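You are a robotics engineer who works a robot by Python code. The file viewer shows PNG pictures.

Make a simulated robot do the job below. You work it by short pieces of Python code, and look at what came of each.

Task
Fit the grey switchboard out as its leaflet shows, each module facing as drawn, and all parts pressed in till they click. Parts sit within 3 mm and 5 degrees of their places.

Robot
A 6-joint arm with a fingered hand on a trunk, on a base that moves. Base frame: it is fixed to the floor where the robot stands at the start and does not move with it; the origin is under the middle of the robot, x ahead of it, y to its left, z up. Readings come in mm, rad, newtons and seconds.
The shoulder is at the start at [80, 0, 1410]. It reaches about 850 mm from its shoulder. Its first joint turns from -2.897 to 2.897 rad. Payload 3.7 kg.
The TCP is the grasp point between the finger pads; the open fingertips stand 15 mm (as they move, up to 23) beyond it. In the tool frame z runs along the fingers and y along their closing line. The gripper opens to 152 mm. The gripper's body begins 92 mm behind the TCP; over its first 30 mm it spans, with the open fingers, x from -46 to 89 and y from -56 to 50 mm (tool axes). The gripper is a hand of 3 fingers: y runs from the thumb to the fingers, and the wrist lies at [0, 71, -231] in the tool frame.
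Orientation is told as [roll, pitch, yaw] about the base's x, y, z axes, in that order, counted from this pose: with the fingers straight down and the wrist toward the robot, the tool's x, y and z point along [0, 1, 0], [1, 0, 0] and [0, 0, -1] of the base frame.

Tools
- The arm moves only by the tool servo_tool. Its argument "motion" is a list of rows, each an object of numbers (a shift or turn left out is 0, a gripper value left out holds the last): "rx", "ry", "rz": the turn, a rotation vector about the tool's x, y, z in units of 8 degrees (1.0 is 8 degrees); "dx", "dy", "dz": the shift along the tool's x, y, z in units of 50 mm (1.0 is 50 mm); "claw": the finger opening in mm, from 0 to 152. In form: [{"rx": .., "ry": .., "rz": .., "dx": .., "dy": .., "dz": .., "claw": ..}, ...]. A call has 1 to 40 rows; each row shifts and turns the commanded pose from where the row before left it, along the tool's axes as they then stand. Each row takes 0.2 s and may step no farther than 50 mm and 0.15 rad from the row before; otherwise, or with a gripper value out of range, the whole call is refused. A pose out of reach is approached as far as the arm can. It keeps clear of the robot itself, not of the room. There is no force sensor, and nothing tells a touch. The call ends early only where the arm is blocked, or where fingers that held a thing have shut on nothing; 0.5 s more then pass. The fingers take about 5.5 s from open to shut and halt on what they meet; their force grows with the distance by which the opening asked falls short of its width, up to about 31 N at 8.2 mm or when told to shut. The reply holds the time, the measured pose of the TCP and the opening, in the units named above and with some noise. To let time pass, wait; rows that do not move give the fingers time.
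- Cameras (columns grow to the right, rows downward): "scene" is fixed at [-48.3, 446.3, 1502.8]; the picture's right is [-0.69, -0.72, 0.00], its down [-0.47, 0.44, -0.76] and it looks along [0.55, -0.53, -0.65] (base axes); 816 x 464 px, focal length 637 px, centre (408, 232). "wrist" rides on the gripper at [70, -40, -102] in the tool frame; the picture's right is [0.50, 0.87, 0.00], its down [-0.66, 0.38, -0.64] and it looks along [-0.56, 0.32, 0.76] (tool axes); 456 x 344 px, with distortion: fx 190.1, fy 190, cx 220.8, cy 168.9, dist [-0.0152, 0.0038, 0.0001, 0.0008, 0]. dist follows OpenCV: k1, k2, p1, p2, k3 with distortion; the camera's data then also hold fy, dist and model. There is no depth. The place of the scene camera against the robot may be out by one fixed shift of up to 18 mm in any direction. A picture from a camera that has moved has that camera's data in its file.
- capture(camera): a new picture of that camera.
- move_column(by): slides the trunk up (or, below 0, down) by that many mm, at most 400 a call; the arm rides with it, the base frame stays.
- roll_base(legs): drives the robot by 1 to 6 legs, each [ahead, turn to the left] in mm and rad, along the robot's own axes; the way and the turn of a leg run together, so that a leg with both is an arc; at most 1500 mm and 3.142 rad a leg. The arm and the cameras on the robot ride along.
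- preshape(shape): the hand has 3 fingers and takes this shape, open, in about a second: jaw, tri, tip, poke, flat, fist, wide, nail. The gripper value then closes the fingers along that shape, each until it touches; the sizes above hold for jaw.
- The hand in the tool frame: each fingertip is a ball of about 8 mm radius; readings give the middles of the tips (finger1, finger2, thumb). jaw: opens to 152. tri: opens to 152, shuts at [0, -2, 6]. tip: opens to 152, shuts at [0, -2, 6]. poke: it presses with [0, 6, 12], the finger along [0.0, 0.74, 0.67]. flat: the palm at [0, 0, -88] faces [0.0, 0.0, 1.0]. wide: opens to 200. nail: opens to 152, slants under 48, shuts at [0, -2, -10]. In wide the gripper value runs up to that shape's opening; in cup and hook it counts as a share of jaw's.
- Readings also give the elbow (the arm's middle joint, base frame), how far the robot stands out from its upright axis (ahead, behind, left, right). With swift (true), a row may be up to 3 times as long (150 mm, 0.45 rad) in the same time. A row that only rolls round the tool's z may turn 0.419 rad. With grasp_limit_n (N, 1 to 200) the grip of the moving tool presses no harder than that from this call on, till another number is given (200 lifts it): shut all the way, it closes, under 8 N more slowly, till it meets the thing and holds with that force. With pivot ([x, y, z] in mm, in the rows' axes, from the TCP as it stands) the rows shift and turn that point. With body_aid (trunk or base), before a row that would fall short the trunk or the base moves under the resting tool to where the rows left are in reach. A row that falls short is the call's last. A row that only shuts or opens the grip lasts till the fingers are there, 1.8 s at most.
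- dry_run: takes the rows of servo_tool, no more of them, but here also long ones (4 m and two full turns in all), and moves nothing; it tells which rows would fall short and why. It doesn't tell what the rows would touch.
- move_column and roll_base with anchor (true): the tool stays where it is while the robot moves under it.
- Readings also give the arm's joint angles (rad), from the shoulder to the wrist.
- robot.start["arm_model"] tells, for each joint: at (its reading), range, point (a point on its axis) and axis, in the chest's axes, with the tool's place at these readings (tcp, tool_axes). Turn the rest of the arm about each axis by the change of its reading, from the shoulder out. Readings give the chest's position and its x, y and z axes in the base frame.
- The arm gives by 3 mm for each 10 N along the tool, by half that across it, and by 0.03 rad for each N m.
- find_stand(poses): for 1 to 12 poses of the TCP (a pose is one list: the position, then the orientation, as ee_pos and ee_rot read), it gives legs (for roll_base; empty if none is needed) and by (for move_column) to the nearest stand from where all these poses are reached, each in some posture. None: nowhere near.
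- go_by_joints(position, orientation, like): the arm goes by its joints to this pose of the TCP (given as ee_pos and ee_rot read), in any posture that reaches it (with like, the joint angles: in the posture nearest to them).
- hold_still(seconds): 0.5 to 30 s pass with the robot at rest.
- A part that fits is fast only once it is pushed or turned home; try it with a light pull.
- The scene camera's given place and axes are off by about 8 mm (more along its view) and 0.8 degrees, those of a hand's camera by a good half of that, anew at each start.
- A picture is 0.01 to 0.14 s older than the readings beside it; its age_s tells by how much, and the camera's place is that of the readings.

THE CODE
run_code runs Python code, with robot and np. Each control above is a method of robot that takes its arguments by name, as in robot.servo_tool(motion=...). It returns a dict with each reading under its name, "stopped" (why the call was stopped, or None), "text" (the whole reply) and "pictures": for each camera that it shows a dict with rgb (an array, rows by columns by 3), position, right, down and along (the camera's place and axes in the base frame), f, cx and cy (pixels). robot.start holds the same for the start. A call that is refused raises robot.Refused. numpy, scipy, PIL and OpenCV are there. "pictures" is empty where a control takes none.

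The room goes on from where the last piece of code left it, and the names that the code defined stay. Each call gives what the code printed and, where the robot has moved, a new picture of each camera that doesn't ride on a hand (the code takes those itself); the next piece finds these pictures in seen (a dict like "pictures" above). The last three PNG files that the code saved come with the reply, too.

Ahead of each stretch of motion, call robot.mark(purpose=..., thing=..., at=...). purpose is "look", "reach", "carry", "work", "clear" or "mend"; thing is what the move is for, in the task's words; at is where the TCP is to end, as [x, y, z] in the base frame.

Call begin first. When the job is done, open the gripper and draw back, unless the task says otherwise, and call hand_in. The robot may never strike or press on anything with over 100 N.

Request:
begin()

```text
The code runs in /workdir/runs/start0.
time_s: 0.0
ee_pos: [527.4, -288.8, 1062.8]
ee_rot: [0.002, 0.001, 0.001]
width: 151.9
shape: jaw
fingertips: [[72.6, 41.6, 5.9], [-73.6, 42.1, 5.5], [-0.3, -84.3, 5.9]]
joint angles: [0.508, 1.361, 0.0, 0.04, -0.353, -2.011, -0.559]
elbow: [378.3, -165.8, 1373.2]
trunk travel left (down, up): [-770.0, 70.0]
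robot x, y, heading: [-2.3, 0.3, 0.004]
stands out: [660.0, 268.0, 304.0, 373.0]
chest position: [-0.7, -0.4, 1410.0]
chest axes: [[1.0, 0.0, 0.0], [0.0, 1.0, 0.0001], [0.0, -0.0001, 1.0]]
at 0 s; pictures: scene
```

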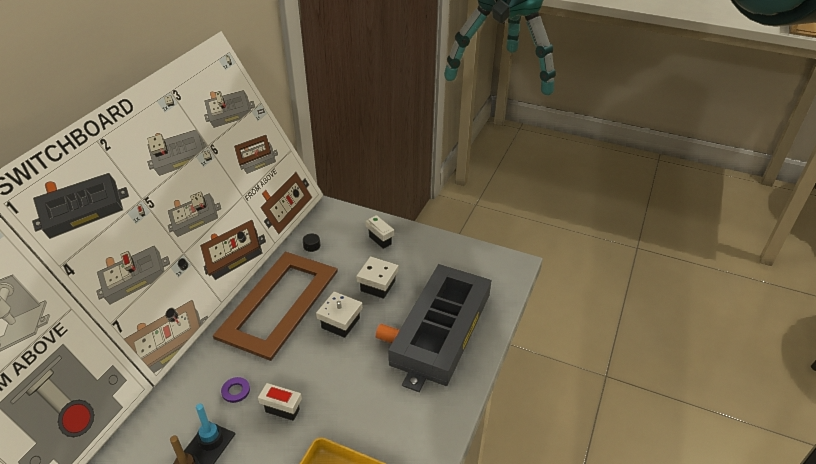

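```python
from PIL import Image
import cv2, json
print({k:v for k,v in robot.start.items() if k not in('pictures',)})
P=robot.start['pictures']['scene']
print({k:v for k,v in P.items() if k!='rgb'})
Image.fromarray(P['rgb']).save('s0.png')
def crop(rgb,box,s,name):
    im=Image.fromarray(rgb).crop(box); im=im.resize((im.width*s,im.height*s),Image.BICUBIC); im.save(name)
# average several frames
fr=[robot.capture(camera='scene')['pictures']['scene']['rgb'].astype(float) for i in range(12)]
S0=np.mean(fr,0).round().astype(np.uint8)
crop(S0,(0,20,340,400),4,'a.png')
crop(S0,(190,190,550,464),4,'b.png')
w=robot.capture(camera='wrist')
W=w['pictures']['wrist']; print({k:v for k,v in W.items() if k!='rgb'})
crop(W['rgb'],(0,0,456,344),2,'c.png')
```

```text
{'stopped': None, 'text': 'time_s: 0.0\nee_pos: [527.4, -288.8, 1062.8]\nee_rot: [0.002, 0.001, 0.001]\nwidth: 151.9\nshape: jaw\nfingertips: [[72.6, 41.6, 5.9], [-73.6, 42.1, 5.5], [-0.3, -84.3, 5.9]]\njoint angles: [0.508, 1.361, 0.0, 0.04, -0.353, -2.011, -0.559]\nelbow: [378.3, -165.8, 1373.2]\ntrunk travel left (down, up): [-770.0, 70.0]\nrobot x, y, heading: [-2.3, 0.3, 0.004]\nstands out: [660.0, 268.0, 304.0, 373.0]\nchest position: [-0.7, -0.4, 1410.0]\nchest axes: [[1.0, 0.0, 0.0], [0.0, 1.0, 0.0001], [0.0, -0.0001, 1.0]]', 'time_s': 0.0, 'ee_pos': [527.4, -288.8, 1062.8], 'ee_rot': [0.002, 0.001, 0.001], 'width': 151.9, 'shape': 'jaw', 'fingertips': [[72.6, 41.6, 5.9], [-73.6, 42.1, 5.5], [-0.3, -84.3, 5.9]], 'joint angles': [0.508, 1.361, 0.0, 0.04, -0.353, -2.011, -0.559], 'elbow': [378.3, -165.8, 1373.2], 'trunk travel left (down, up)': [-770.0, 70.0], 'robot x, y, heading': [-2.3, 0.3, 0.004], 'stands out': [660.0, 268.0, 304.0, 373.0], 'chest position': [-0.7, -0.4, 1410.0], 'chest axes': [[1.0, 0.0, 0.0],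 [0.0, 1.0, 0.0001], [0.0, -0.0001, 1.0]], 'arm_model': {'at': [0.50754, 1.36048, 0.0, 0.03997, -0.35238, -2.0101, -0.55781], 'range': [[-2.86234, 2.86234], [-1.15192, 2.16421], [0.0, 0.0], [0.03491, 2.56563], [-2.86234, 2.86234], [-2.00713, 0.95993], [-3.00197, 3.00197]], 'point': [[79.9, 0.2, 98.3], [79.9, 0.2, 0.1], [167.4, -48.5, -21.3], [378.0, -165.7, -36.9], [445.0, -202.9, -85.6], [598.2, -288.1, -115.8], [553.2, -288.1, -169.3]], 'axis': [[0.0, -0.0001, -1.0], [-0.4861, -0.8739, 0.0001], [0.0, 0.0, 0.0], [-0.4861, -0.8739, 0.0001], [0.8613, -0.4791, -0.1694], [-0.4051, -0.8486, 0.3403], [-0.6439, 0.0006, -0.7651]], 'slides': [False, False, False, False, False, False, False], 'tcp': [527.2, -288.0, -346.2], 'tool_axes': [[0.0001, 1.0, 0.0007], [1.0, -0.0001, -0.0015], [-0.0015, 0.0007, -1.0]]}}
{'position': array([ -48.3,  446.3, 1502.8]), 'right': array([-0.6898, -0.724 ,  0.    ]), 'down': array([-0.467 ,  0.4449, -0.7642]), 'along': array([ 0.5533, -0.5272, -0.645 ]), 'f': 637.4, 'cx': 408.0, 'cy': 232.0, 'age_s': 0.075}
{'position': array([ 487.4, -220. , 1165. ]), 'right': array([8.651e-01, 5.016e-01, 1.000e-04]), 'down': array([ 0.3841, -0.6625,  0.6431]), 'along': array([ 0.3227, -0.5563, -0.7658]), 'f': 190.1, 'cx': 220.8, 'cy': 168.9, 'fy': 190.0, 'dist': array([-0.0152,  0.0038,  0.0001,  0.0008,  0.    ]), 'model': 'radial', 'age_s': 0.094}
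at 0 s; pictures: a.png, b.png, c.png
```

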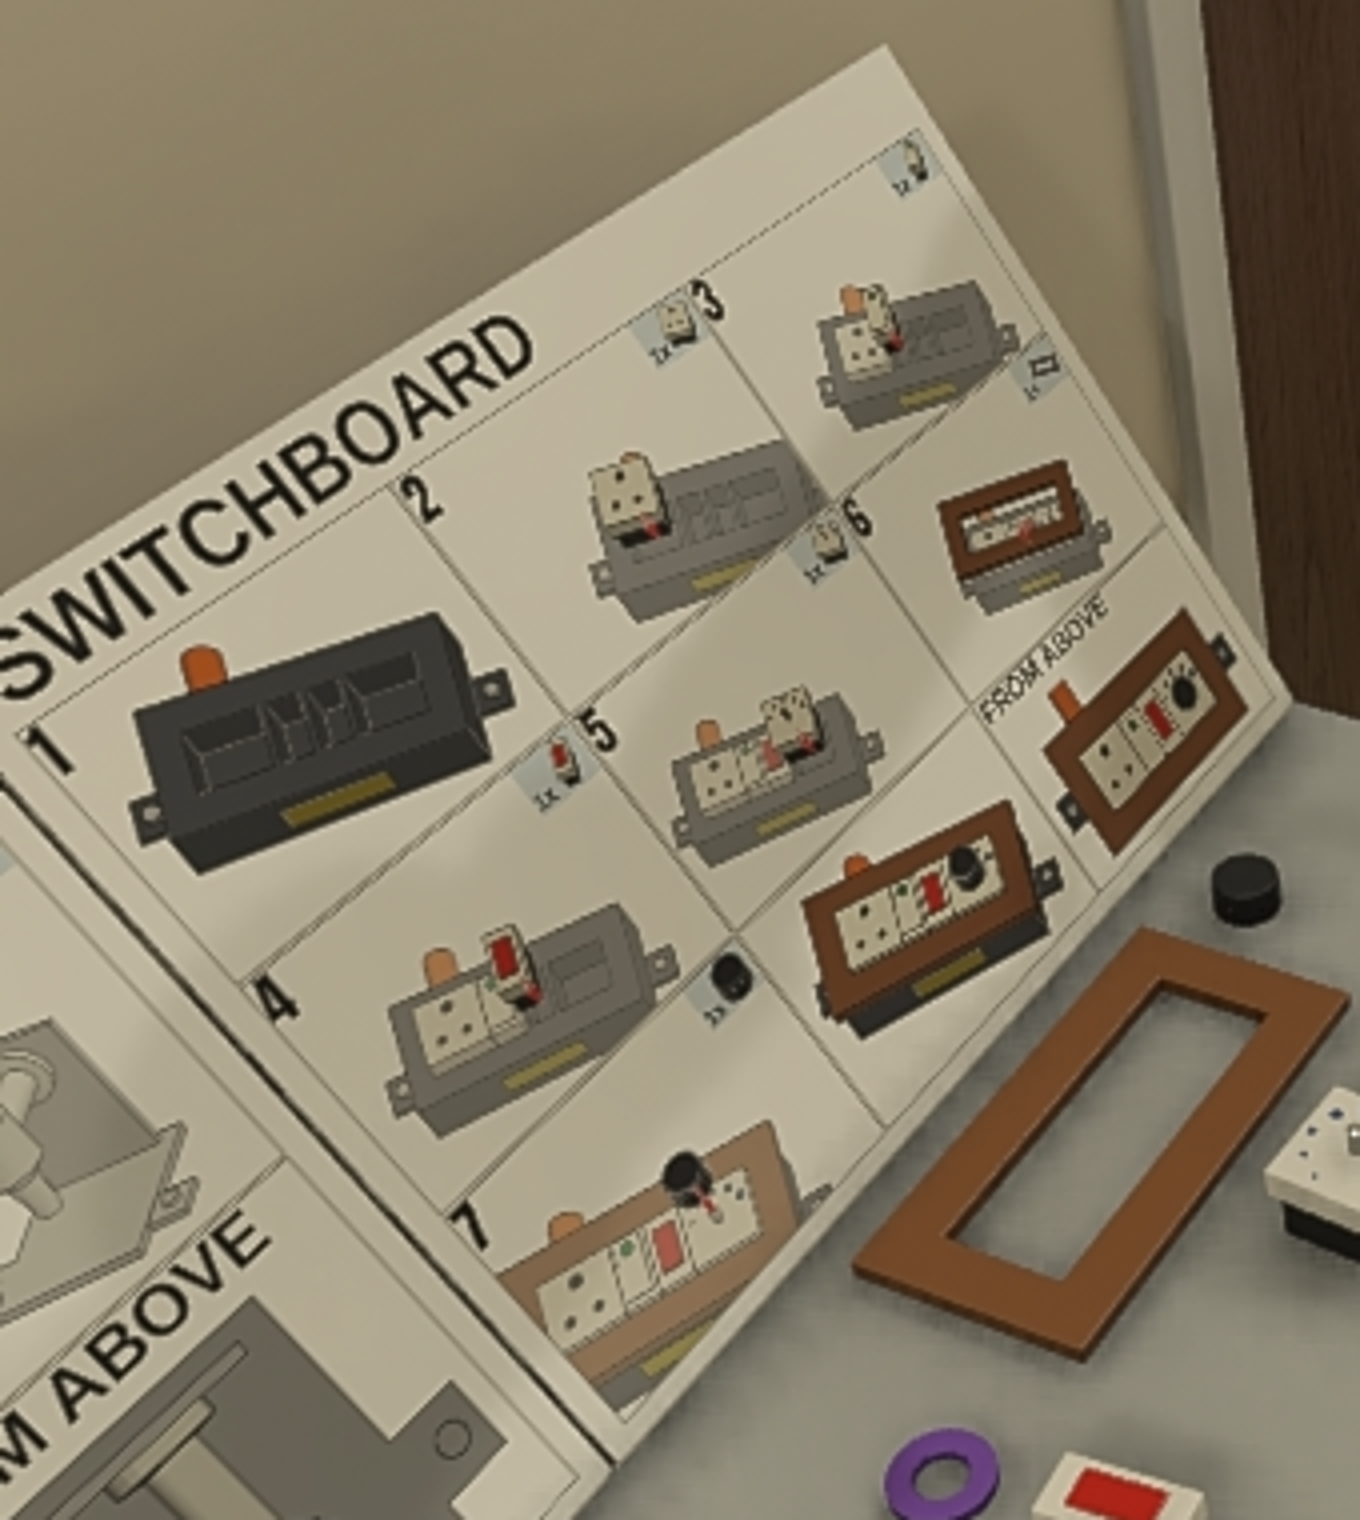

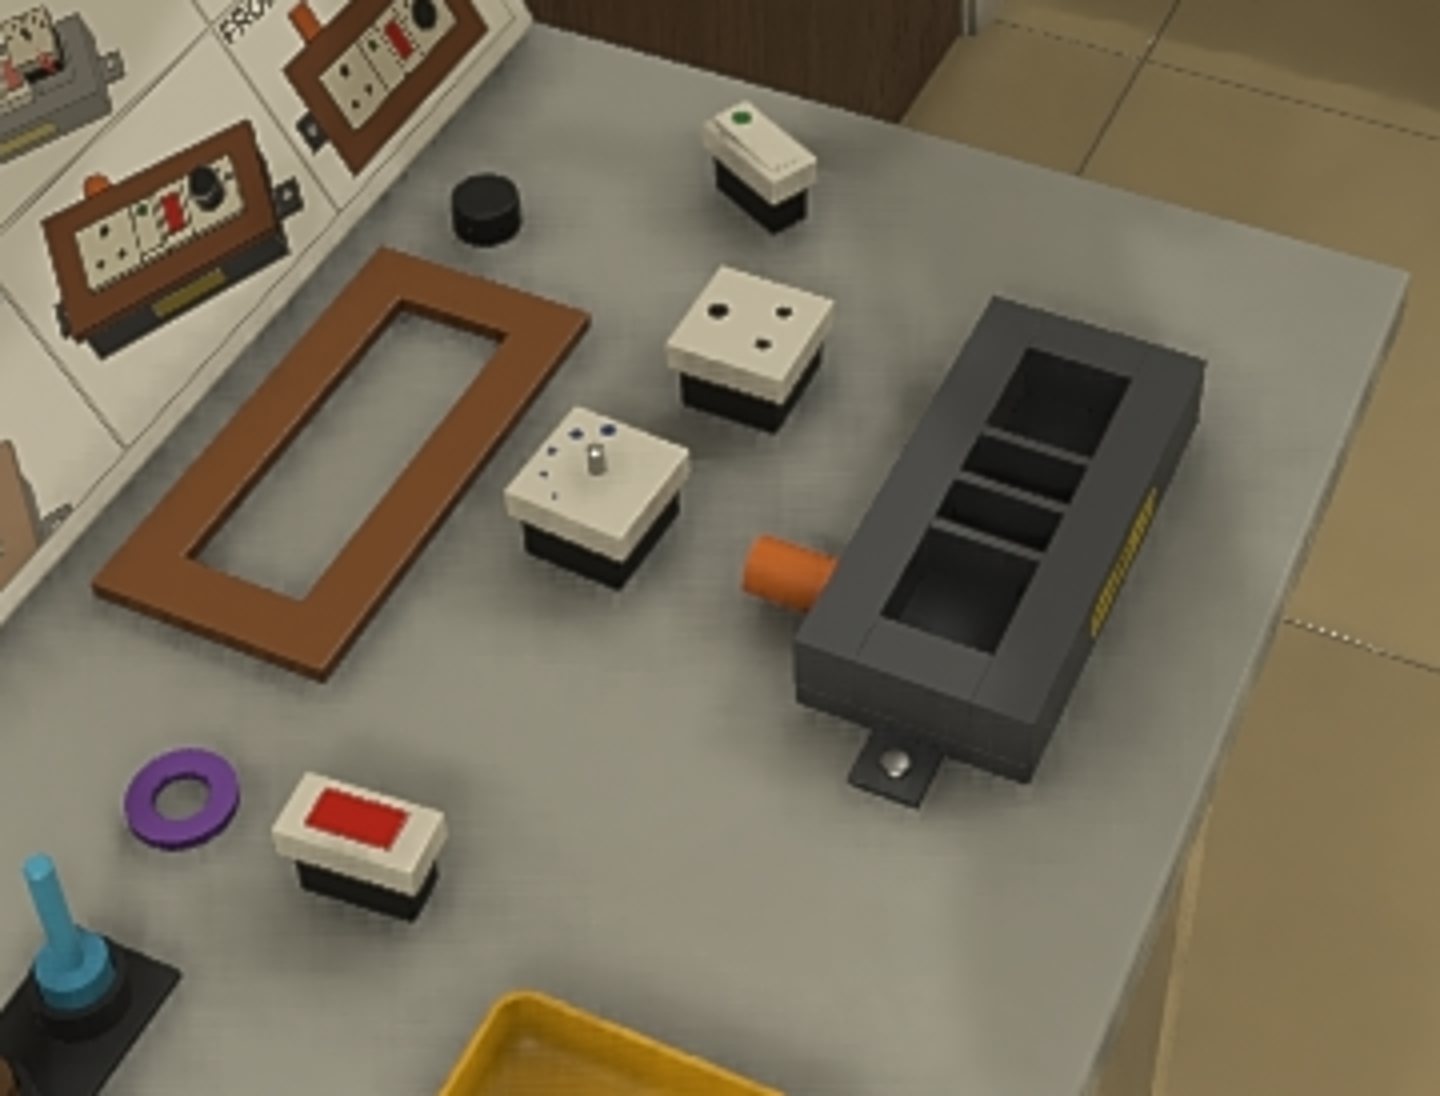

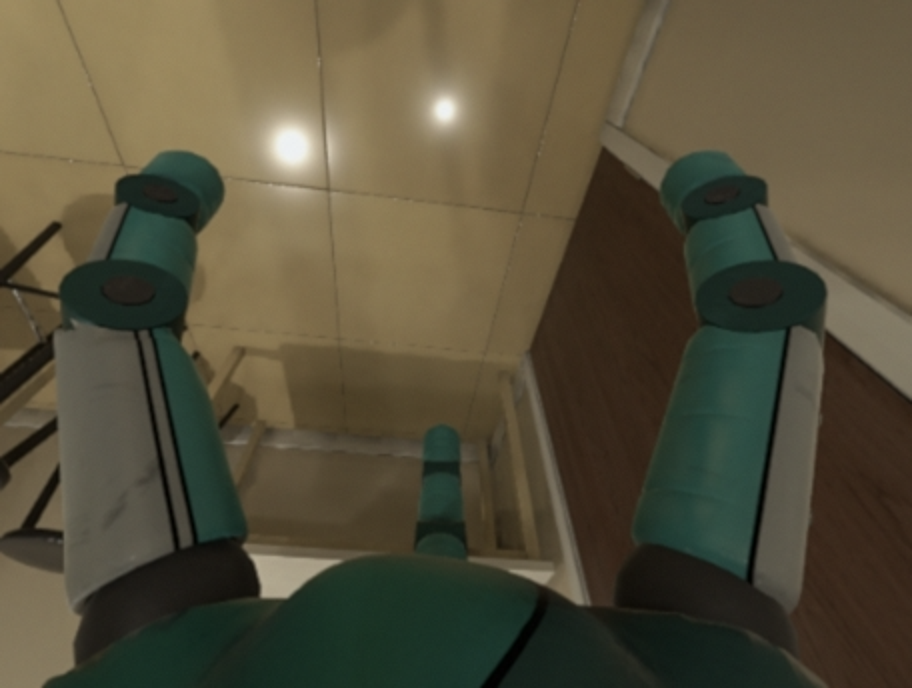

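```python
from scipy.spatial.transform import Rotation as Rot
def ray(P,u,v):
    if 'dist' in P:
        K=np.array([[P['f'],0,P['cx']],[0,P['fy'],P['cy']],[0,0,1]])
        x,y=cv2.undistortPoints(np.array([[[u,v]]],float),K,np.array(P['dist']))[0,0]
    else: x=(u-P['cx'])/P['f']; y=(v-P['cy'])/P['f']
    d=x*np.array(P['right'])+y*np.array(P['down'])+np.array(P['along'])
    return np.array(P['position'],float),d/np.linalg.norm(d)
def onz(P,u,v,z):
    o,d=ray(P,u,v); return o+d*(z-o[2])/d[2]
def proj(P,X):
    X=np.atleast_2d(X)-P['position']
    c=np.stack([X@P['right'],X@P['down'],X@P['along']],1)
    x=c[:,0]/c[:,2]; y=c[:,1]/c[:,2]
    if 'dist' in P:
        k1,k2,p1,p2,k3=P['dist']; r2=x*x+y*y; s=1+k1*r2+k2*r2**2+k3*r2**3
        x,y=x*s+2*p1*x*y+p2*(r2+2*x*x), y*s+p1*(r2+2*y*y)+2*p2*x*y
    return np.stack([P['f']*x+P['cx'],P.get('fy',P['f'])*y+P['cy']],1)
SC=dict(P); SC['rgb']=S0
# leaflet
src=np.array([[18/4,20+735/4],[918/4,20+128/4],[1278/4,20+700/4],[625/4,20+1422/4]],np.float32)
dst=np.array([[20,20],[1520,20],[1520,1120],[20,1120]],np.float32)
H=cv2.getPerspectiveTransform(src,dst)
Image.fromarray(cv2.warpPerspective(S0,H,(1540,1140),flags=cv2.INTER_CUBIC)).save('a.png')
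for z in (700,800,900):
    print(z,[onz(SC,*p,z).round()[:2] for p in [(542,258),(324,196),(462,463),(213.5,337),(270.5,359),(337.5,269),(286,252)]])
def ortho(P,z,x0,x1,y0,y1,s,grid=None):
    # picture: up=+x, left=+y
    xs=np.arange(x1,x0,-1/s); ys=np.arange(y1,y0,-1/s)
    Y,X=np.meshgrid(ys,xs)
    uv=proj(P,np.stack([X.ravel(),Y.ravel(),np.full(X.size,z)],1)).astype(np.float32)
    im=cv2.remap(P['rgb'],uv[:,0].reshape(X.shape),uv[:,1].reshape(X.shape),cv2.INTER_CUBIC)
    if grid:
        ov=im.copy()
        for x in np.arange(np.ceil(x0/grid)*grid,x1,grid):
            r=int(round((x1-x)*s)); cv2.line(ov,(0,r),(im.shape[1],r),(0,255,255),1)
        for y in np.arange(np.ceil(y0/grid)*grid,y1,grid):
            c=int(round((y1-y)*s)); cv2.line(ov,(c,0),(c,im.shape[0]),(0,255,255),1)
        im=cv2.addWeighted(im,.75,ov,.25,0)
        for x in np.arange(np.ceil(x0/grid)*grid,x1,grid):
            r=int(round((x1-x)*s)); cv2.putText(im,str(int(x)),(0,r-2),0,.4,(0,255,255),1)
        for y in np.arange(np.ceil(y0/grid)*grid,y1,grid):
            c=int(round((y1-y)*s)); cv2.putText(im,str(int(y)),(c+2,12),0,.4,(0,255,255),1)
    return im
Image.fromarray(ortho(SC,800,250,750,-250,300,2,50)).save('b.png')
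```

```text
700 [array([ 414., -339.]), array([ 846., -163.]), array([235.,  74.]), array([667., 204.]), array([565., 162.]), array([653., -44.]), array([757.,  -3.])]
800 [array([ 356., -241.]), array([735., -87.]), array([200., 121.]), array([578., 234.]), array([489., 197.]), array([566.,  17.]), array([656.,  53.])]
900 [array([ 299., -143.]), array([623., -11.]), array([165., 167.]), array([489., 264.]), array([412., 233.]), array([479.,  78.]), array([556., 109.])]
at 0 s; pictures: a.png, b.png
```

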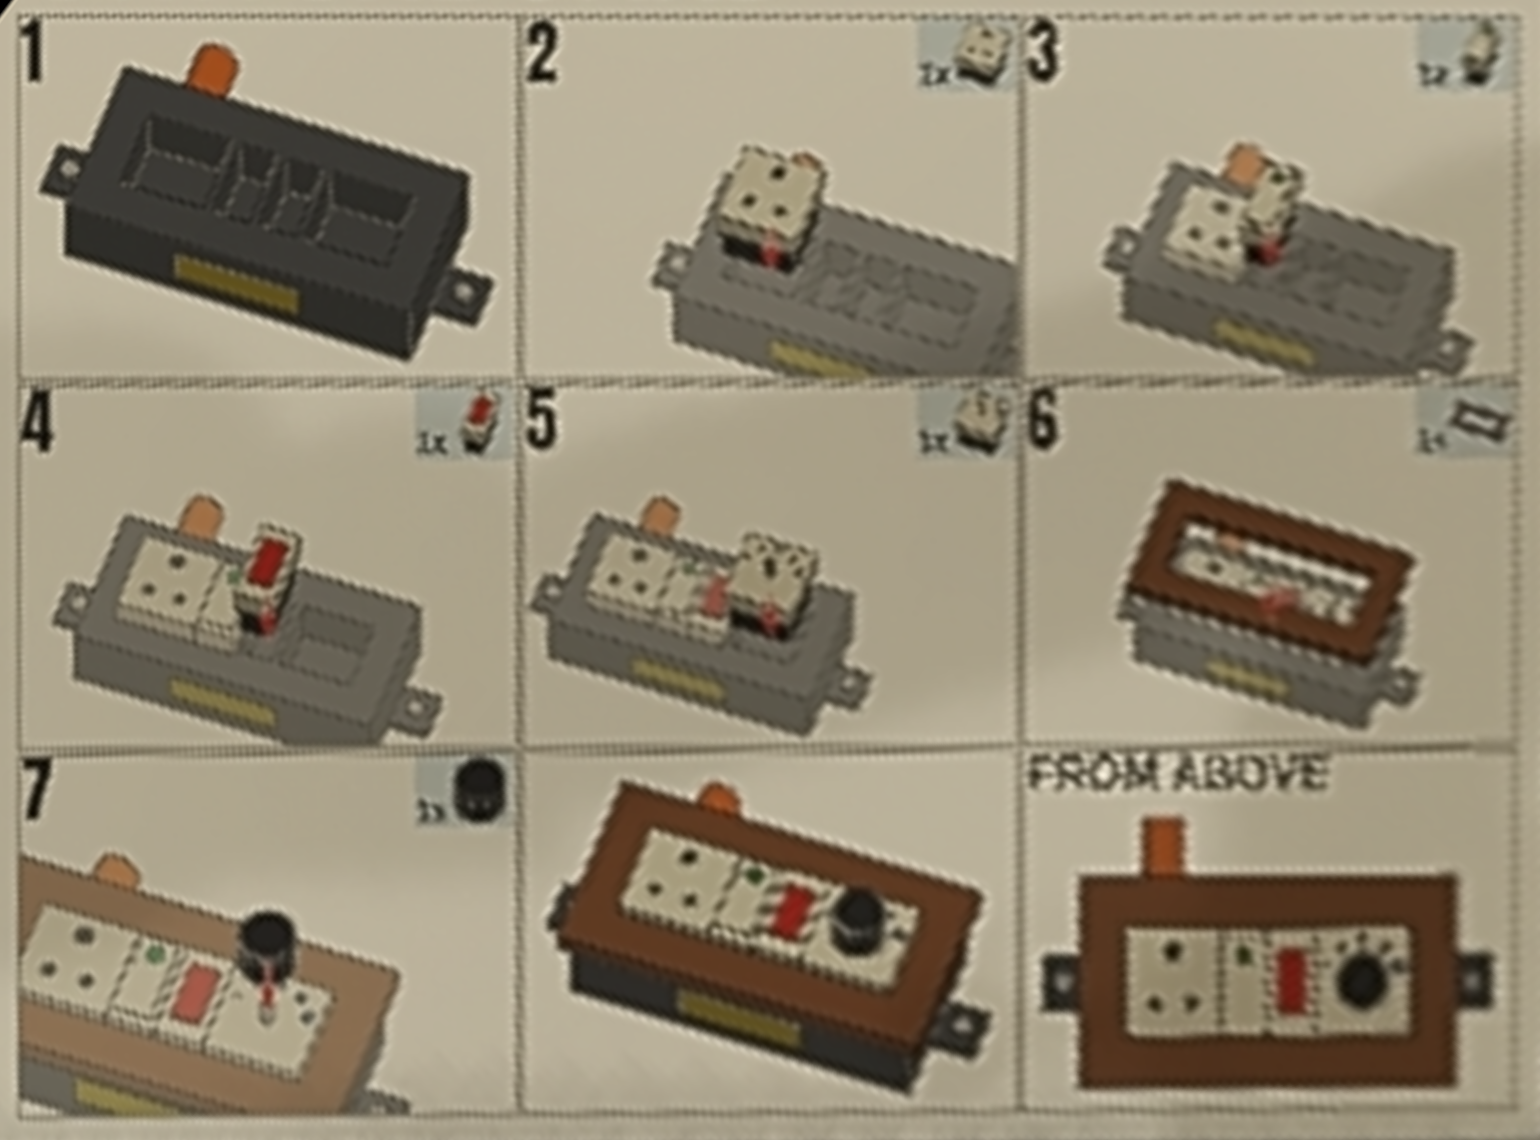

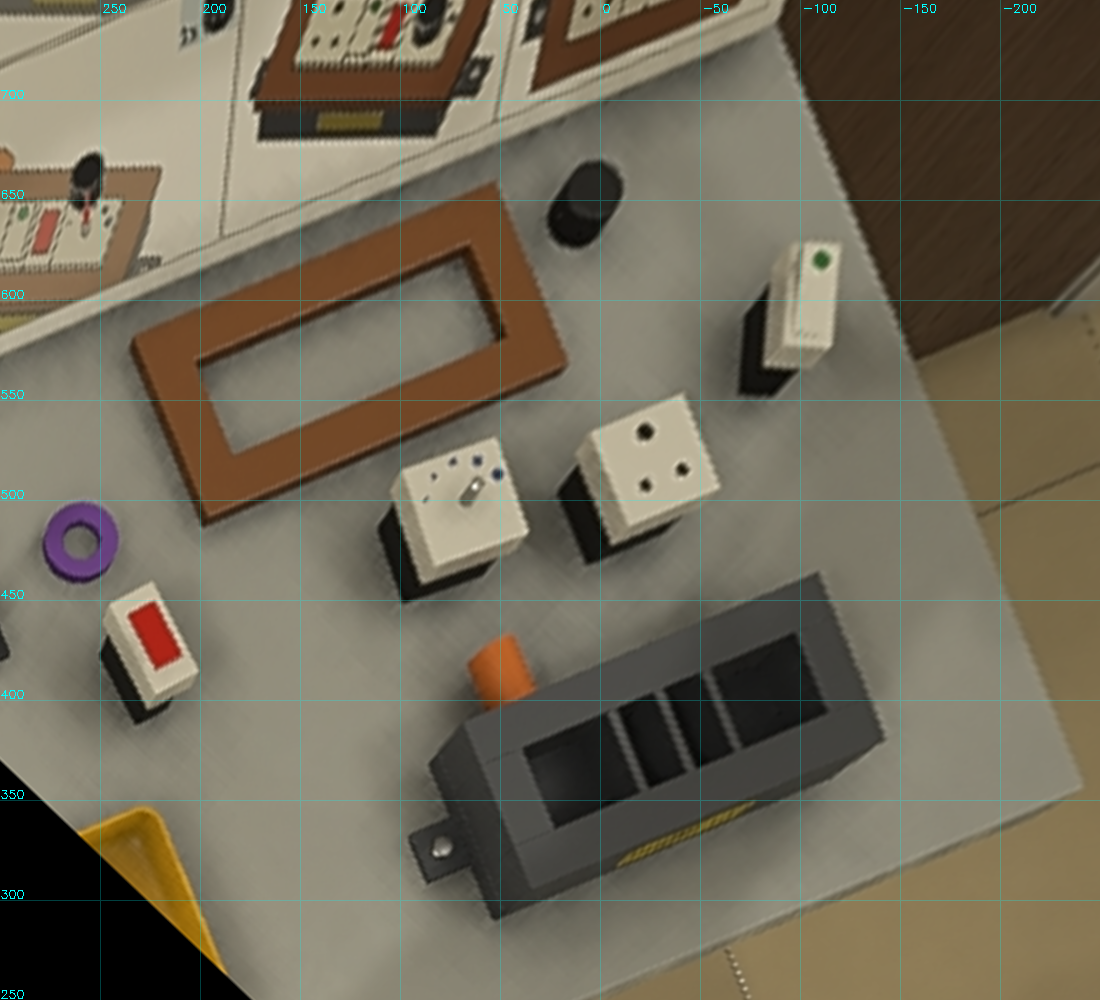

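```python
rs=[robot.capture(camera='wrist') for i in range(20)]
print(rs[0].keys()); print(rs[0]['text'])
for k in ('ee_pos','ee_rot','fingertips','joint angles','chest position','time_s'):
    if k in rs[0]:
        a=np.array([r[k] for r in rs]); print(k,a.mean(0).round(4),a.std(0).round(4))
print(np.std([r['pictures']['wrist']['rgb'].astype(float) for r in rs],0).mean())
AM=robot.start['arm_model']
R0=np.array([[0,1,0],[1,0,0],[0,0,-1.]]).T
def Rtool(rpy): return Rot.from_euler('xyz',rpy).as_matrix()@R0
def fk(q):
    R=np.eye(3); t=np.zeros(3); pts=[]
    for i in range(7):
        p=np.array(AM['point'][i]); pts.append(R@p+t)
        a=np.array(AM['axis'][i])
        if np.linalg.norm(a)<.5: continue
        Ri=Rot.from_rotvec(a/np.linalg.norm(a)*(q[i]-AM['at'][i])).as_matrix()
        t=t+R@(p-Ri@p); R=R@Ri
    return R@np.array(AM['tcp'])+t, R@np.array(AM['tool_axes']).T, pts
from scipy.optimize import least_squares
idx=[0,1,3,4,5,6]; lo=np.array(AM['range'])[idx,0]; hi=np.array(AM['range'])[idx,1]
def ik(p,R,chz,q0):
    def f(x):
        q=np.zeros(7); q[idx]=x; pp,RR,_=fk(q)
        return np.r_[pp+[0,0,chz]-p,200*Rot.from_matrix(RR@R.T).as_rotvec()]
    s=least_squares(f,np.clip(np.array(q0)[idx],lo+1e-4,hi-1e-4),bounds=(lo,hi),max_nfev=60)
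    q=np.zeros(7); q[idx]=s.x
    return q,np.linalg.norm(s.fun)
pts={'socket':(377,269),'switch':(380,224),'lamp':(280,395),'reg':(339.5,308),'knob':(311.5,239),'frame':(277,303),'board':(442,314)}
for k,v in pts.items(): print(k,onz(SC,*v,870).round())
```

```text
dict_keys(['stopped', 'text', 'taken', 'pictures'])
taken
3.3609836968743947
socket [466.  18. 870.]
switch [539. -53. 870.]
lamp [383. 244. 870.]
reg [443. 106. 870.]
knob [584.  47. 870.]
frame [509. 161. 870.]
board [340.  13. 870.]
at 0 s; pictures: none, as the robot has not moved
```

```python
for k in ('position','right','along'):
    a=np.array([r['pictures']['wrist'][k] for r in rs]); print(k,a.mean(0).round(4),a.std(0).round(4))
q00=np.array(robot.start['joint angles'])
for chz in (1410,1350,1280):
  print('chest',chz)
  for k in ('board','socket','switch','lamp','knob'):
    p=onz(SC,*pts[k],870)
    s=''
    for yaw in range(-180,180,30):
        ok=''
        for dz in (0,90):
            best=None
            for q0 in ([0,1.2,0,1,0,-1,np.radians(yaw)],[0,1.2,0,1,0,-1,-np.radians(yaw)]):
                q,e=ik(p+[0,0,dz],Rtool([0,0,np.radians(yaw)]),chz,q0)
                if best is None or e<best[1]: best=(q,e)
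            ok+='Y' if best[1]<1 else '.'
        s+=f'{yaw}:{ok} '
    print(k.ljust(7),s)
```

```text
position [ 487.4 -220.  1165. ] [0. 0. 0.]
right [8.651e-01 5.016e-01 1.000e-04] [0. 0. 0.]
along [ 0.3227 -0.5563 -0.7658] [0. 0. 0.]
chest 1410
board   -180:.. -150:YY -120:YY -90:Y. -60:.. -30:.. 0:.. 30:.. 60:.. 90:Y. 120:YY 150:YY 
socket  -180:.. -150:YY -120:YY -90:Y. -60:.. -30:.. 0:.. 30:.. 60:.. 90:Y. 120:YY 150:YY 
switch  -180:Y. -150:YY -120:YY -90:YY -60:Y. -30:.. 0:.. 30:Y. 60:Y. 90:YY 120:YY 150:YY 
lamp    -180:YY -150:YY -120:YY -90:YY -60:YY -30:Y. 0:.. 30:.. 60:.. 90:.. 120:Y. 150:YY 
knob    -180:.. -150:YY -120:YY -90:YY -60:.Y -30:.Y 0:.. 30:.. 60:.. 90:YY 120:YY 150:YY 
chest 1350
board   -180:.. -150:YY -120:Y. -90:.. -60:.. -30:.. 0:.. 30:.. 60:.. 90:.. 120:Y. 150:YY 
socket  -180:.. -150:YY -120:YY -90:Y. -60:.. -30:.. 0:.. 30:.. 60:.. 90:Y. 120:YY 150:YY 
switch  -180:.. -150:YY -120:YY -90:Y. -60:.. -30:.. 0:.. 30:.. 60:.. 90:YY 120:YY 150:YY 
lamp    -180:YY -150:Y. -120:YY -90:YY -60:Y. -30:.. 0:.. 30:.. 60:.. 90:.. 120:.. 150:YY 
knob    -180:.. -150:YY -120:YY -90:YY -60:Y. -30:.. 0:.. 30:.. 60:Y. 90:YY 120:YY 150:YY 
chest 1280
board   -180:.. -150:Y. -120:Y. -90:.. -60:.. -30:.. 0:.. 30:.. 60:.. 90:.. 120:.. 150:Y. 
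socket  -180:.. -150:YY -120:Y. -90:.. -60:.. -30:.. 0:.. 30:.. 60:.. 90:.. 120:Y. 150:YY 
switch  -180:.. -150:YY -120:Y. -90:.. -60:.. -30:.. 0:.. 30:.. 60:.. 90:Y. 120:YY 150:YY 
lamp    -180:Y. -150:Y. -120:YY -90:Y. -60:.. -30:.. 0:.. 30:.. 60:.. 90:.. 120:.. 150:Y. 
knob    -180:.. -150:YY -120:YY -90:Y. -60:.. -30:.. 0:Y. 30:.. 60:.. 90:Y. 120:YY 150:YY
at 0 s; pictures: none, as the robot has not moved
```

```python
az={'board':22.5,'socket':21,'switch':-4,'lamp':27,'reg':19,'frame':22,'knob':22.5}
def ikb(p,R,chz):
    out=[]
    for r6 in (-2.6,-1.3,1.3,2.6):
        q,e=ik(p,R,chz,[0,0.3,0,1.3,0,-1,r6])
        if e<1 and not any(np.abs(q-o).max()<.05 for o in out): out.append(q)
    return out
np.set_printoptions(suppress=True,linewidth=160)
for chz in (1410,1470):
  for off in (-180,-120,120,60):
    print('chest',chz,'off',off)
    for k in az:
        p=onz(SC,*pts[k],870)
        print('  ',k.ljust(7),[[list(map(float,q[idx].round(2))) for q in ikb(p+[0,0,dz],Rtool([0,0,np.radians(az[k]+off)]),chz)] for dz in (0,80)])
```

```text
chest 1410 off -180
   board   [[[0.07, -0.3, 2.1, 0.32, -1.18, 2.65]], [[0.07, -0.23, 2.37, 0.29, -1.5, 2.75]]]
   socket  [[[0.02, 0.07, 1.75, 0.27, -1.17, 2.73]], [[0.02, 0.13, 1.99, 0.25, -1.46, 2.81]]]
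   switch  [[], []]
   lamp    [[[-0.72, 0.07, 1.75, -0.18, -1.14, -2.87]], [[-0.72, 0.13, 1.98, -0.16, -1.43, -2.92]]]
   reg     [[], []]
   frame   [[], []]
   knob    [[[-0.04, 0.43, 1.21, 0.26, -1.0, 2.72]], [[-0.04, 0.46, 1.48, 0.23, -1.28, 2.8]]]
chest 1410 off -120
   board   [[[0.22, -0.11, 1.95, 0.72, -1.83, 1.67]], []]
   socket  [[[0.14, 0.24, 1.52, 0.71, -1.7, 1.71]], [[0.14, 0.28, 1.76, 0.75, -1.92, 1.9]]]
   switch  [[[0.26, 0.42, 1.24, 0.66, -1.43, 1.89]], [[0.26, 0.44, 1.51, 0.66, -1.66, 2.06]]]
   lamp    [[[-0.53, 0.14, 1.65, 0.58, -1.4, 2.16]], [[-0.53, 0.2, 1.89, 0.57, -1.64, 2.32]]]
   reg     [[[-0.1, 0.16, 1.63, 0.66, -1.55, 1.93]], [[-0.1, 0.21, 1.87, 0.68, -1.78, 2.12]]]
   frame   [[[-0.21, 0.4, 1.27, 0.66, -1.43, 1.91]], [[-0.21, 0.43, 1.53, 0.65, -1.65, 2.08]]]
   knob    [[[0.05, 0.67, 0.79, 0.7, -1.43, 1.56]], [[0.05, 0.64, 1.15, 0.7, -1.69, 1.78]]]
chest 1410 off 120
   board   [[[-0.27, -0.25, 2.07, -0.55, -1.38, -2.23]], [[-0.27, -0.18, 2.33, -0.54, -1.66, -2.4]]]
   socket  [[[-0.19, 0.11, 1.69, -0.53, -1.34, -2.27]], [[-0.19, 0.17, 1.92, -0.51, -1.6, -2.42]]]
   switch  [[[-0.03, 0.4, 1.28, -0.64, -1.38, -1.97]], [[-0.03, 0.42, 1.54, -0.62, -1.61, -2.14]]]
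   lamp    [[[-0.86, 0.22, 1.54, -0.69, -1.63, -1.8]], [[-0.86, 0.27, 1.78, -0.72, -1.85, -1.99]]]
   reg     [[[-0.46, 0.14, 1.65, -0.64, -1.5, -2.02]], [[-0.46, 0.19, 1.89, -0.64, -1.73, -2.19]]]
   frame   [[[-0.5, 0.39, 1.29, -0.64, -1.4, -1.96]], [[-0.5, 0.42, 1.55, -0.63, -1.63, -2.13]]]
   knob    [[[-0.2, 0.5, 1.11, -0.56, -1.16, -2.18]], [[-0.2, 0.51, 1.39, -0.51, -1.42, -2.34]]]
chest 1410 off 60
   board   [[], []]
   socket  [[[-0.22, 0.33, 1.39, -0.69, -1.92, -1.37]], []]
   switch  [[[-0.01, 0.68, 0.76, -0.58, -1.84, -1.01]], []]
   lamp    [[], []]
   reg     [[], []]
   frame   [[[-0.48, 0.67, 0.79, -0.58, -1.86, -1.0]], []]
   knob    [[], [[-0.22, 0.77, 0.91, -0.68, -1.88, -1.36]]]
chest 1470 off -180
   board   [[[0.07, -0.3, 1.88, 0.36, -0.97, 2.57]], [[0.07, -0.29, 2.18, 0.31, -1.26, 2.68]]]
   socket  [[[0.02, 0.07, 1.52, 0.3, -0.95, 2.66]], [[0.02, 0.07, 1.81, 0.26, -1.24, 2.75]]]
   switch  [[], []]
   lamp    [[[-0.72, 0.07, 1.52, -0.2, -0.91, -2.82]], [[-0.72, 0.08, 1.81, -0.17, -1.21, -2.88]]]
   reg     [[], []]
   frame   [[], []]
   knob    [[[-0.04, 0.48, 0.91, 0.33, -0.75, 2.62]], [[-0.04, 0.43, 1.29, 0.25, -1.07, 2.75]]]
chest 1470 off -120
   board   [[[0.22, -0.12, 1.72, 0.7, -1.66, 1.52]], [[0.22, -0.11, 2.01, 0.74, -1.89, 1.73]]]
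   socket  [[[0.14, 0.25, 1.27, 0.7, -1.52, 1.56]], [[0.14, 0.24, 1.59, 0.71, -1.76, 1.75]]]
   switch  [[[0.26, 0.46, 0.95, 0.7, -1.23, 1.72]], [[0.26, 0.42, 1.32, 0.66, -1.49, 1.93]]]
   lamp    [[[-0.53, 0.15, 1.42, 0.61, -1.21, 2.03]], [[-0.53, 0.15, 1.72, 0.57, -1.46, 2.2]]]
   reg     [[[-0.1, 0.16, 1.39, 0.68, -1.37, 1.79]], [[-0.1, 0.17, 1.69, 0.66, -1.61, 1.98]]]
   frame   [[[-0.21, 0.44, 0.98, 0.7, -1.23, 1.74]], [[-0.21, 0.4, 1.35, 0.65, -1.49, 1.95]]]
   knob    [[], [[0.05, 0.65, 0.91, 0.7, -1.51, 1.63]]]
chest 1470 off 120
   board   [[[-0.27, -0.25, 1.84, -0.59, -1.19, -2.11]], [[-0.27, -0.24, 2.14, -0.54, -1.45, -2.28]]]
   socket  [[[-0.19, 0.12, 1.45, -0.57, -1.14, -2.15]], [[-0.19, 0.12, 1.75, -0.52, -1.4, -2.31]]]
   switch  [[[-0.03, 0.43, 0.99, -0.68, -1.18, -1.81]], [[-0.03, 0.4, 1.35, -0.63, -1.44, -2.02]]]
   lamp    [[[-0.86, 0.23, 1.3, -0.7, -1.45, -1.65]], [[-0.86, 0.23, 1.61, -0.7, -1.69, -1.84]]]
   reg     [[[-0.46, 0.14, 1.42, -0.66, -1.31, -1.88]], [[-0.46, 0.15, 1.72, -0.63, -1.56, -2.06]]]
   frame   [[[-0.5, 0.42, 1.0, -0.69, -1.2, -1.79]], [[-0.5, 0.39, 1.36, -0.64, -1.46, -2.0]]]
   knob    [[[-0.2, 0.56, 0.75, -0.65, -0.92, -1.99], [-0.2, 0.56, 0.75, 2.49, 0.92, 1.15]], [[-0.2, 0.49, 1.19, -0.54, -1.23, -2.22]]]
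chest 1470 off 60
   board   [[[-0.3, -0.05, 1.65, -0.66, -1.87, -1.25]], []]
   socket  [[[-0.22, 0.35, 1.12, -0.65, -1.73, -1.22]], [[-0.22, 0.33, 1.46, -0.71, -1.98, -1.42]]]
   switch  [[], [[-0.01, 0.66, 0.88, -0.6, -1.92, -1.07]]]
   lamp    [[[-0.8, 0.48, 0.9, -0.47, -1.91, -0.76]], []]
   reg     [[[-0.43, 0.38, 1.07, -0.57, -1.86, -1.0]], []]
   frame   [[], [[-0.48, 0.65, 0.9, -0.59, -1.94, -1.06]]]
   knob    [[], [[-0.22, 0.84, 0.53, -0.65, -1.64, -1.17]]]
at 0 s; pictures: none, as the robot has not moved
```

```python
def row(p0,Ra,p1,Rb,claw=None):
    d=Ra.T@(np.array(p1)-p0)/50; r=Rot.from_matrix(Ra.T@Rb).as_rotvec()/np.radians(8)
    o=dict(dx=float(d[0]),dy=float(d[1]),dz=float(d[2]),rx=float(r[0]),ry=float(r[1]),rz=float(r[2]))
    if claw is not None: o['claw']=float(claw)
    return o
def RY(y): return Rtool([0,0,np.radians(y)])
p0=np.array(robot.start['ee_pos']); Ra=Rtool(robot.start['ee_rot'])
for off in (-120,120):
    way=[((466,18,960),21),((466,18,870),21),((466,18,930),21),((320,55,930),22.5),((320,55,880),22.5),((320,55,950),22.5),((539,-53,930),-4),((539,-53,870),-4),((383,244,930),27),((383,244,870),27),((584,47,930),22),((584,47,845),22)]
    rows=[];p,R=p0,Ra
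    for w,y in way:
        rows.append(row(p,R,w,RY(y+off))); p=np.array(w,float);R=RY(y+off)
    try: print(off,robot.dry_run(motion=rows)['text'])
    except robot.Refused as e: print('refused',e)
    print(robot.find_stand(poses=[list(map(float,w))+[0,0,float(np.radians(y+off))] for w,y in way])['text'])
```

```text
-120 would fall short: row 1, 2, 3, 4, 5, 6, 7, 8, 9, 10, 11, 12 (row 1: joint 3, 5 at its end (1 is at the shoulder); short by 329.0 mm and 1.728 rad; another posture of the arm reaches the last pose; with body_aid the robot looks for a place from which the rows are in reach)
fingertips at the last pose, as now bent (base frame): [[650.0, -4.0, 839.0], [506.0, 16.0, 839.0], [596.0, 131.0, 839.0]]
legs: [[0.0, -1.25], [237.2, 0.0], [0.0, 1.25]]
by: -100.0
120 would fall short: row 1, 2, 3, 4, 5, 6, 7, 8, 9, 10, 11, 12 (row 1: joint 3, 5 at its end (1 is at the shoulder); short by 328.0 mm and 2.443 rad; another posture of the arm reaches the last pose; with body_aid the robot looks for a place from which the rows are in reach)
fingertips at the last pose, as now bent (base frame): [[506.0, 16.0, 839.0], [596.0, 131.0, 839.0], [650.0, -4.0, 839.0]]
legs: [[75.0, 0.0], [0.0, -0.262]]
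by: 0.0
at 0 s; pictures: scene
```

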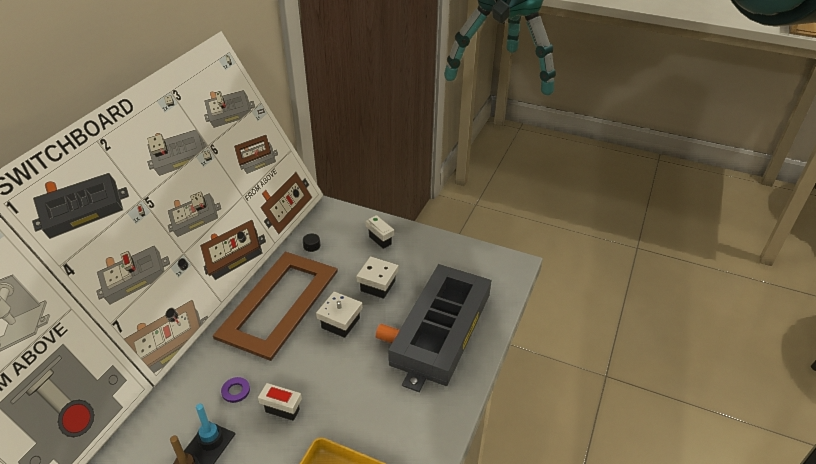

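```python
def orth(R): 
    u,s,vt=np.linalg.svd(R); return u@vt
for off in (-120,120):
    way=[((466,18,900),21),((466,18,870),21),((466,18,930),21),((320,55,915),22.5),((320,55,880),22.5),((360,-30,880),22.5),((360,-30,915),22.5),((539,-53,930),-4),((539,-53,870),-4),((383,244,930),27),((383,244,870),27),((584,47,930),22),((584,47,845),22)]
    q1=ikb(np.array([466,18,950.]),RY(21+off),1410)[0]
    rows=[];p,R=p0,Ra
    for t in np.linspace(0,1,16)[1:]:
        pp,RR,_=fk(q00+(q1-q00)*t); pp=pp+[0,0,1410]; RR=orth(RR)
        print(pp.round(),RR[:,2].round(2),end='; ')
        rows.append(row(p,R,pp,RR)); p,R=pp,RR
    for w,y in way:
        rows.append(row(p,R,w,RY(y+off))); p=np.array(w,float);R=RY(y+off)
    try: print('\n',off,robot.dry_run(motion=rows)['text'])
    except robot.Refused as e: print('refused',e)
    for w,y in way:
        print(w,robot.find_stand(poses=[list(map(float,w))+[0,0,float(np.radians(y+off))]])['text'].replace('\n',' '))
```

```text
[ 551. -282. 1046.] [ 0.07 -0.06 -1.  ]; [ 571. -274. 1030.] [ 0.13 -0.12 -0.98]; [ 587. -263. 1016.] [ 0.18 -0.17 -0.97]; [ 598. -250. 1004.] [ 0.21 -0.22 -0.95]; [ 606. -235.  992.] [ 0.23 -0.26 -0.94]; [ 609. -218.  982.] [ 0.24 -0.28 -0.93]; [ 607. -198.  973.] [ 0.24 -0.3  -0.92]; [ 602. -176.  965.] [ 0.23 -0.3  -0.93]; [ 593. -153.  957.] [ 0.21 -0.3  -0.93]; [ 581. -127.  951.] [ 0.18 -0.28 -0.94]; [ 564. -100.  947.] [ 0.16 -0.24 -0.96]; [545. -71. 944.] [ 0.12 -0.2  -0.97]; [522. -42. 943.] [ 0.09 -0.14 -0.99]; [495. -12. 945.] [ 0.05 -0.07 -1.  ]; [466.  18. 950.] [ 0.  0. -1.]; 
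 -120 would fall short: row 5, 6, 7, 8, 9, 10, 11, 12, 13, 14, 15, 16, 17, 18, 19, 20, 21, 22, 23, 24, 25, 26, 27, 28 (row 5: joint 3 at its end (1 is at the shoulder); short by 20.0 mm and 0.14 rad; another posture of the arm reaches the last pose; with body_aid the robot looks for a place from which the rows are in reach)
fingertips at the last pose, as now bent (base frame): [[650.0, -4.0, 839.0], [506.0, 16.0, 839.0], [596.0, 131.0, 839.0]]
(466, 18, 900) legs: [] by: 0.0
(466, 18, 870) legs: [] by: 0.0
(466, 18, 930) legs: [] by: 0.0
(320, 55, 915) legs: [] by: 0.0
(320, 55, 880) legs: [] by: 0.0
(360, -30, 880) legs: [] by: 0.0
(360, -30, 915) legs: [[-75.0, 0.0]] by: 0.0
(539, -53, 930) legs: [] by: -100.0
(539, -53, 870) legs: [] by: -100.0
(383, 244, 930) legs: [] by: 0.0
(383, 244, 870) legs: [] by: 0.0
(584, 47, 930) legs: [[75.0, 0.0]] by: 0.0
(584, 47, 845) legs: [[75.0, 0.0]] by: -100.0
[ 552. -265. 1045.] [ 0.05  0.04 -1.  ]; [ 573. -240. 1028.] [ 0.09  0.08 -0.99]; [ 588. -213. 1012.] [ 0.11  0.13 -0.99]; [ 599. -185.  998.] [ 0.13  0.17 -0.98]; [ 604. -157.  985.] [ 0.13  0.2  -0.97]; [ 604. -129.  974.] [ 0.12  0.23 -0.97]; [ 600. -103.  964.] [ 0.1   0.25 -0.96]; [592. -78. 955.] [ 0.07  0.26 -0.96]; [581. -55. 948.] [ 0.05  0.25 -0.97]; [566. -35. 943.] [ 0.02  0.24 -0.97]; [548. -18. 940.] [ 0.    0.21 -0.98]; [529.  -4. 939.] [-0.01  0.17 -0.99]; [509.   6. 940.] [-0.02  0.12 -0.99]; [488.  14. 943.] [-0.02  0.06 -1.  ]; [466.  18. 950.] [ 0. -0. -1.]; 
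 120 would fall short: row 4, 5, 6, 7, 8, 9, 10, 11, 12, 13, 14, 15, 16, 17, 18, 19, 20, 21, 22, 23, 24, 25, 26, 27, 28 (row 4: joint 3 at its end (1 is at the shoulder); short by 9.0 mm and 0.052 rad; another posture of the arm reaches the last pose; with body_aid the robot looks for a place from which the rows are in reach)
fingertips at the last pose, as now bent (base frame): [[506.0, 16.0, 839.0], [596.0, 131.0, 839.0], [650.0, -4.0, 839.0]]
(466, 18, 900) legs: [] by: 0.0
(466, 18, 870) legs: [] by: 0.0
(466, 18, 930) legs: [] by: 0.0
(320, 55, 915) legs: [] by: 0.0
(320, 55, 880) legs: [] by: 0.0
(360, -30, 880) legs: [] by: 0.0
(360, -30, 915) legs: [] by: 0.0
(539, -53, 930) legs: [] by: -100.0
(539, -53, 870) legs: [] by: -100.0
(383, 244, 930) legs: [] by: 0.0
(383, 244, 870) legs: [] by: 0.0
(584, 47, 930) legs: [] by: -100.0
(584, 47, 845) legs: [] by: -200.0
at 0 s; pictures: scene
```

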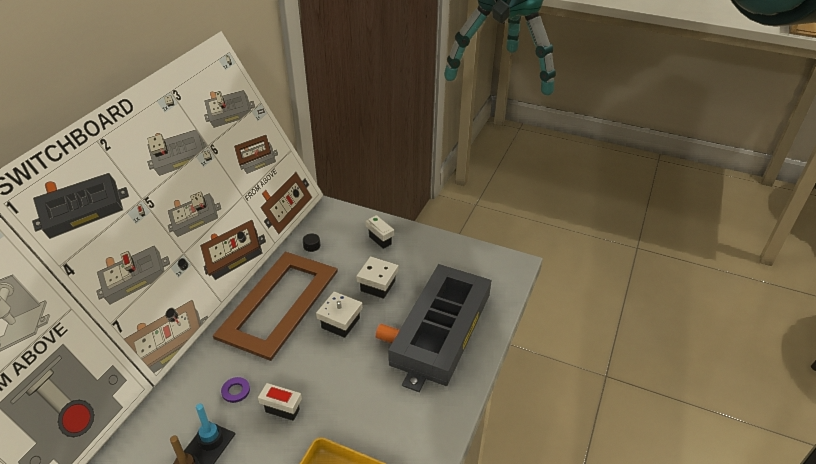

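```python
LOG=[]
def snap(cam,n=10):
    ps=[robot.capture(camera=cam)['pictures'][cam] for i in range(n)]
    P=dict(ps[-1]); P['f32']=np.mean([p['rgb'].astype(np.float32) for p in ps],0); P['rgb']=P['f32'].round().astype(np.uint8); return P
def look(r,name):
    e=dict(name=name,r={k:v for k,v in r.items() if k!='pictures'},W=snap('wrist'),S=snap('scene')); LOG.append(e); return e
tgt=np.array([460,-70,1040.])
q1=ikb(tgt,RY(141),1410); print(q1)
robot.mark(purpose='reach',thing='socket module',at=[466,18,870])
r=robot.go_by_joints(position=tgt.tolist(),orientation=[0,0,float(np.radians(141))],like=q1[0].tolist())
print(r['text'])
e=look(r,'v0')
crop(e['W']['rgb'],(0,0,456,344),3,'a.png')
```

```text
[array([ 0.0788288 ,  0.28892171,  0.        ,  2.15296979, -0.38458675, -1.81834198, -2.75600267])]
time_s: 4.0
ee_pos: [459.6, -69.5, 1040.9]
ee_rot: [0.002, 0.003, 2.463]
width: 151.9
shape: jaw
fingertips: [[72.6, 41.6, 5.9], [-73.6, 42.1, 5.5], [-0.3, -84.3, 5.9]]
joint angles: [0.079, 0.29, 0.0, 2.155, -0.386, -1.819, -2.756]
elbow: [210.7, -8.7, 1092.6]
trunk travel left (down, up): [-770.0, 70.0]
robot x, y, heading: [-2.3, 0.3, 0.004]
stands out: [539.0, 268.0, 304.0, 304.0]
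chest position: [0.5, 0.4, 1409.3]
chest axes: [[1.0, 0.0, -0.0002], [0.0, 1.0, 0.0], [0.0002, 0.0, 1.0]]
at 4 s; pictures: scene, a.png
```

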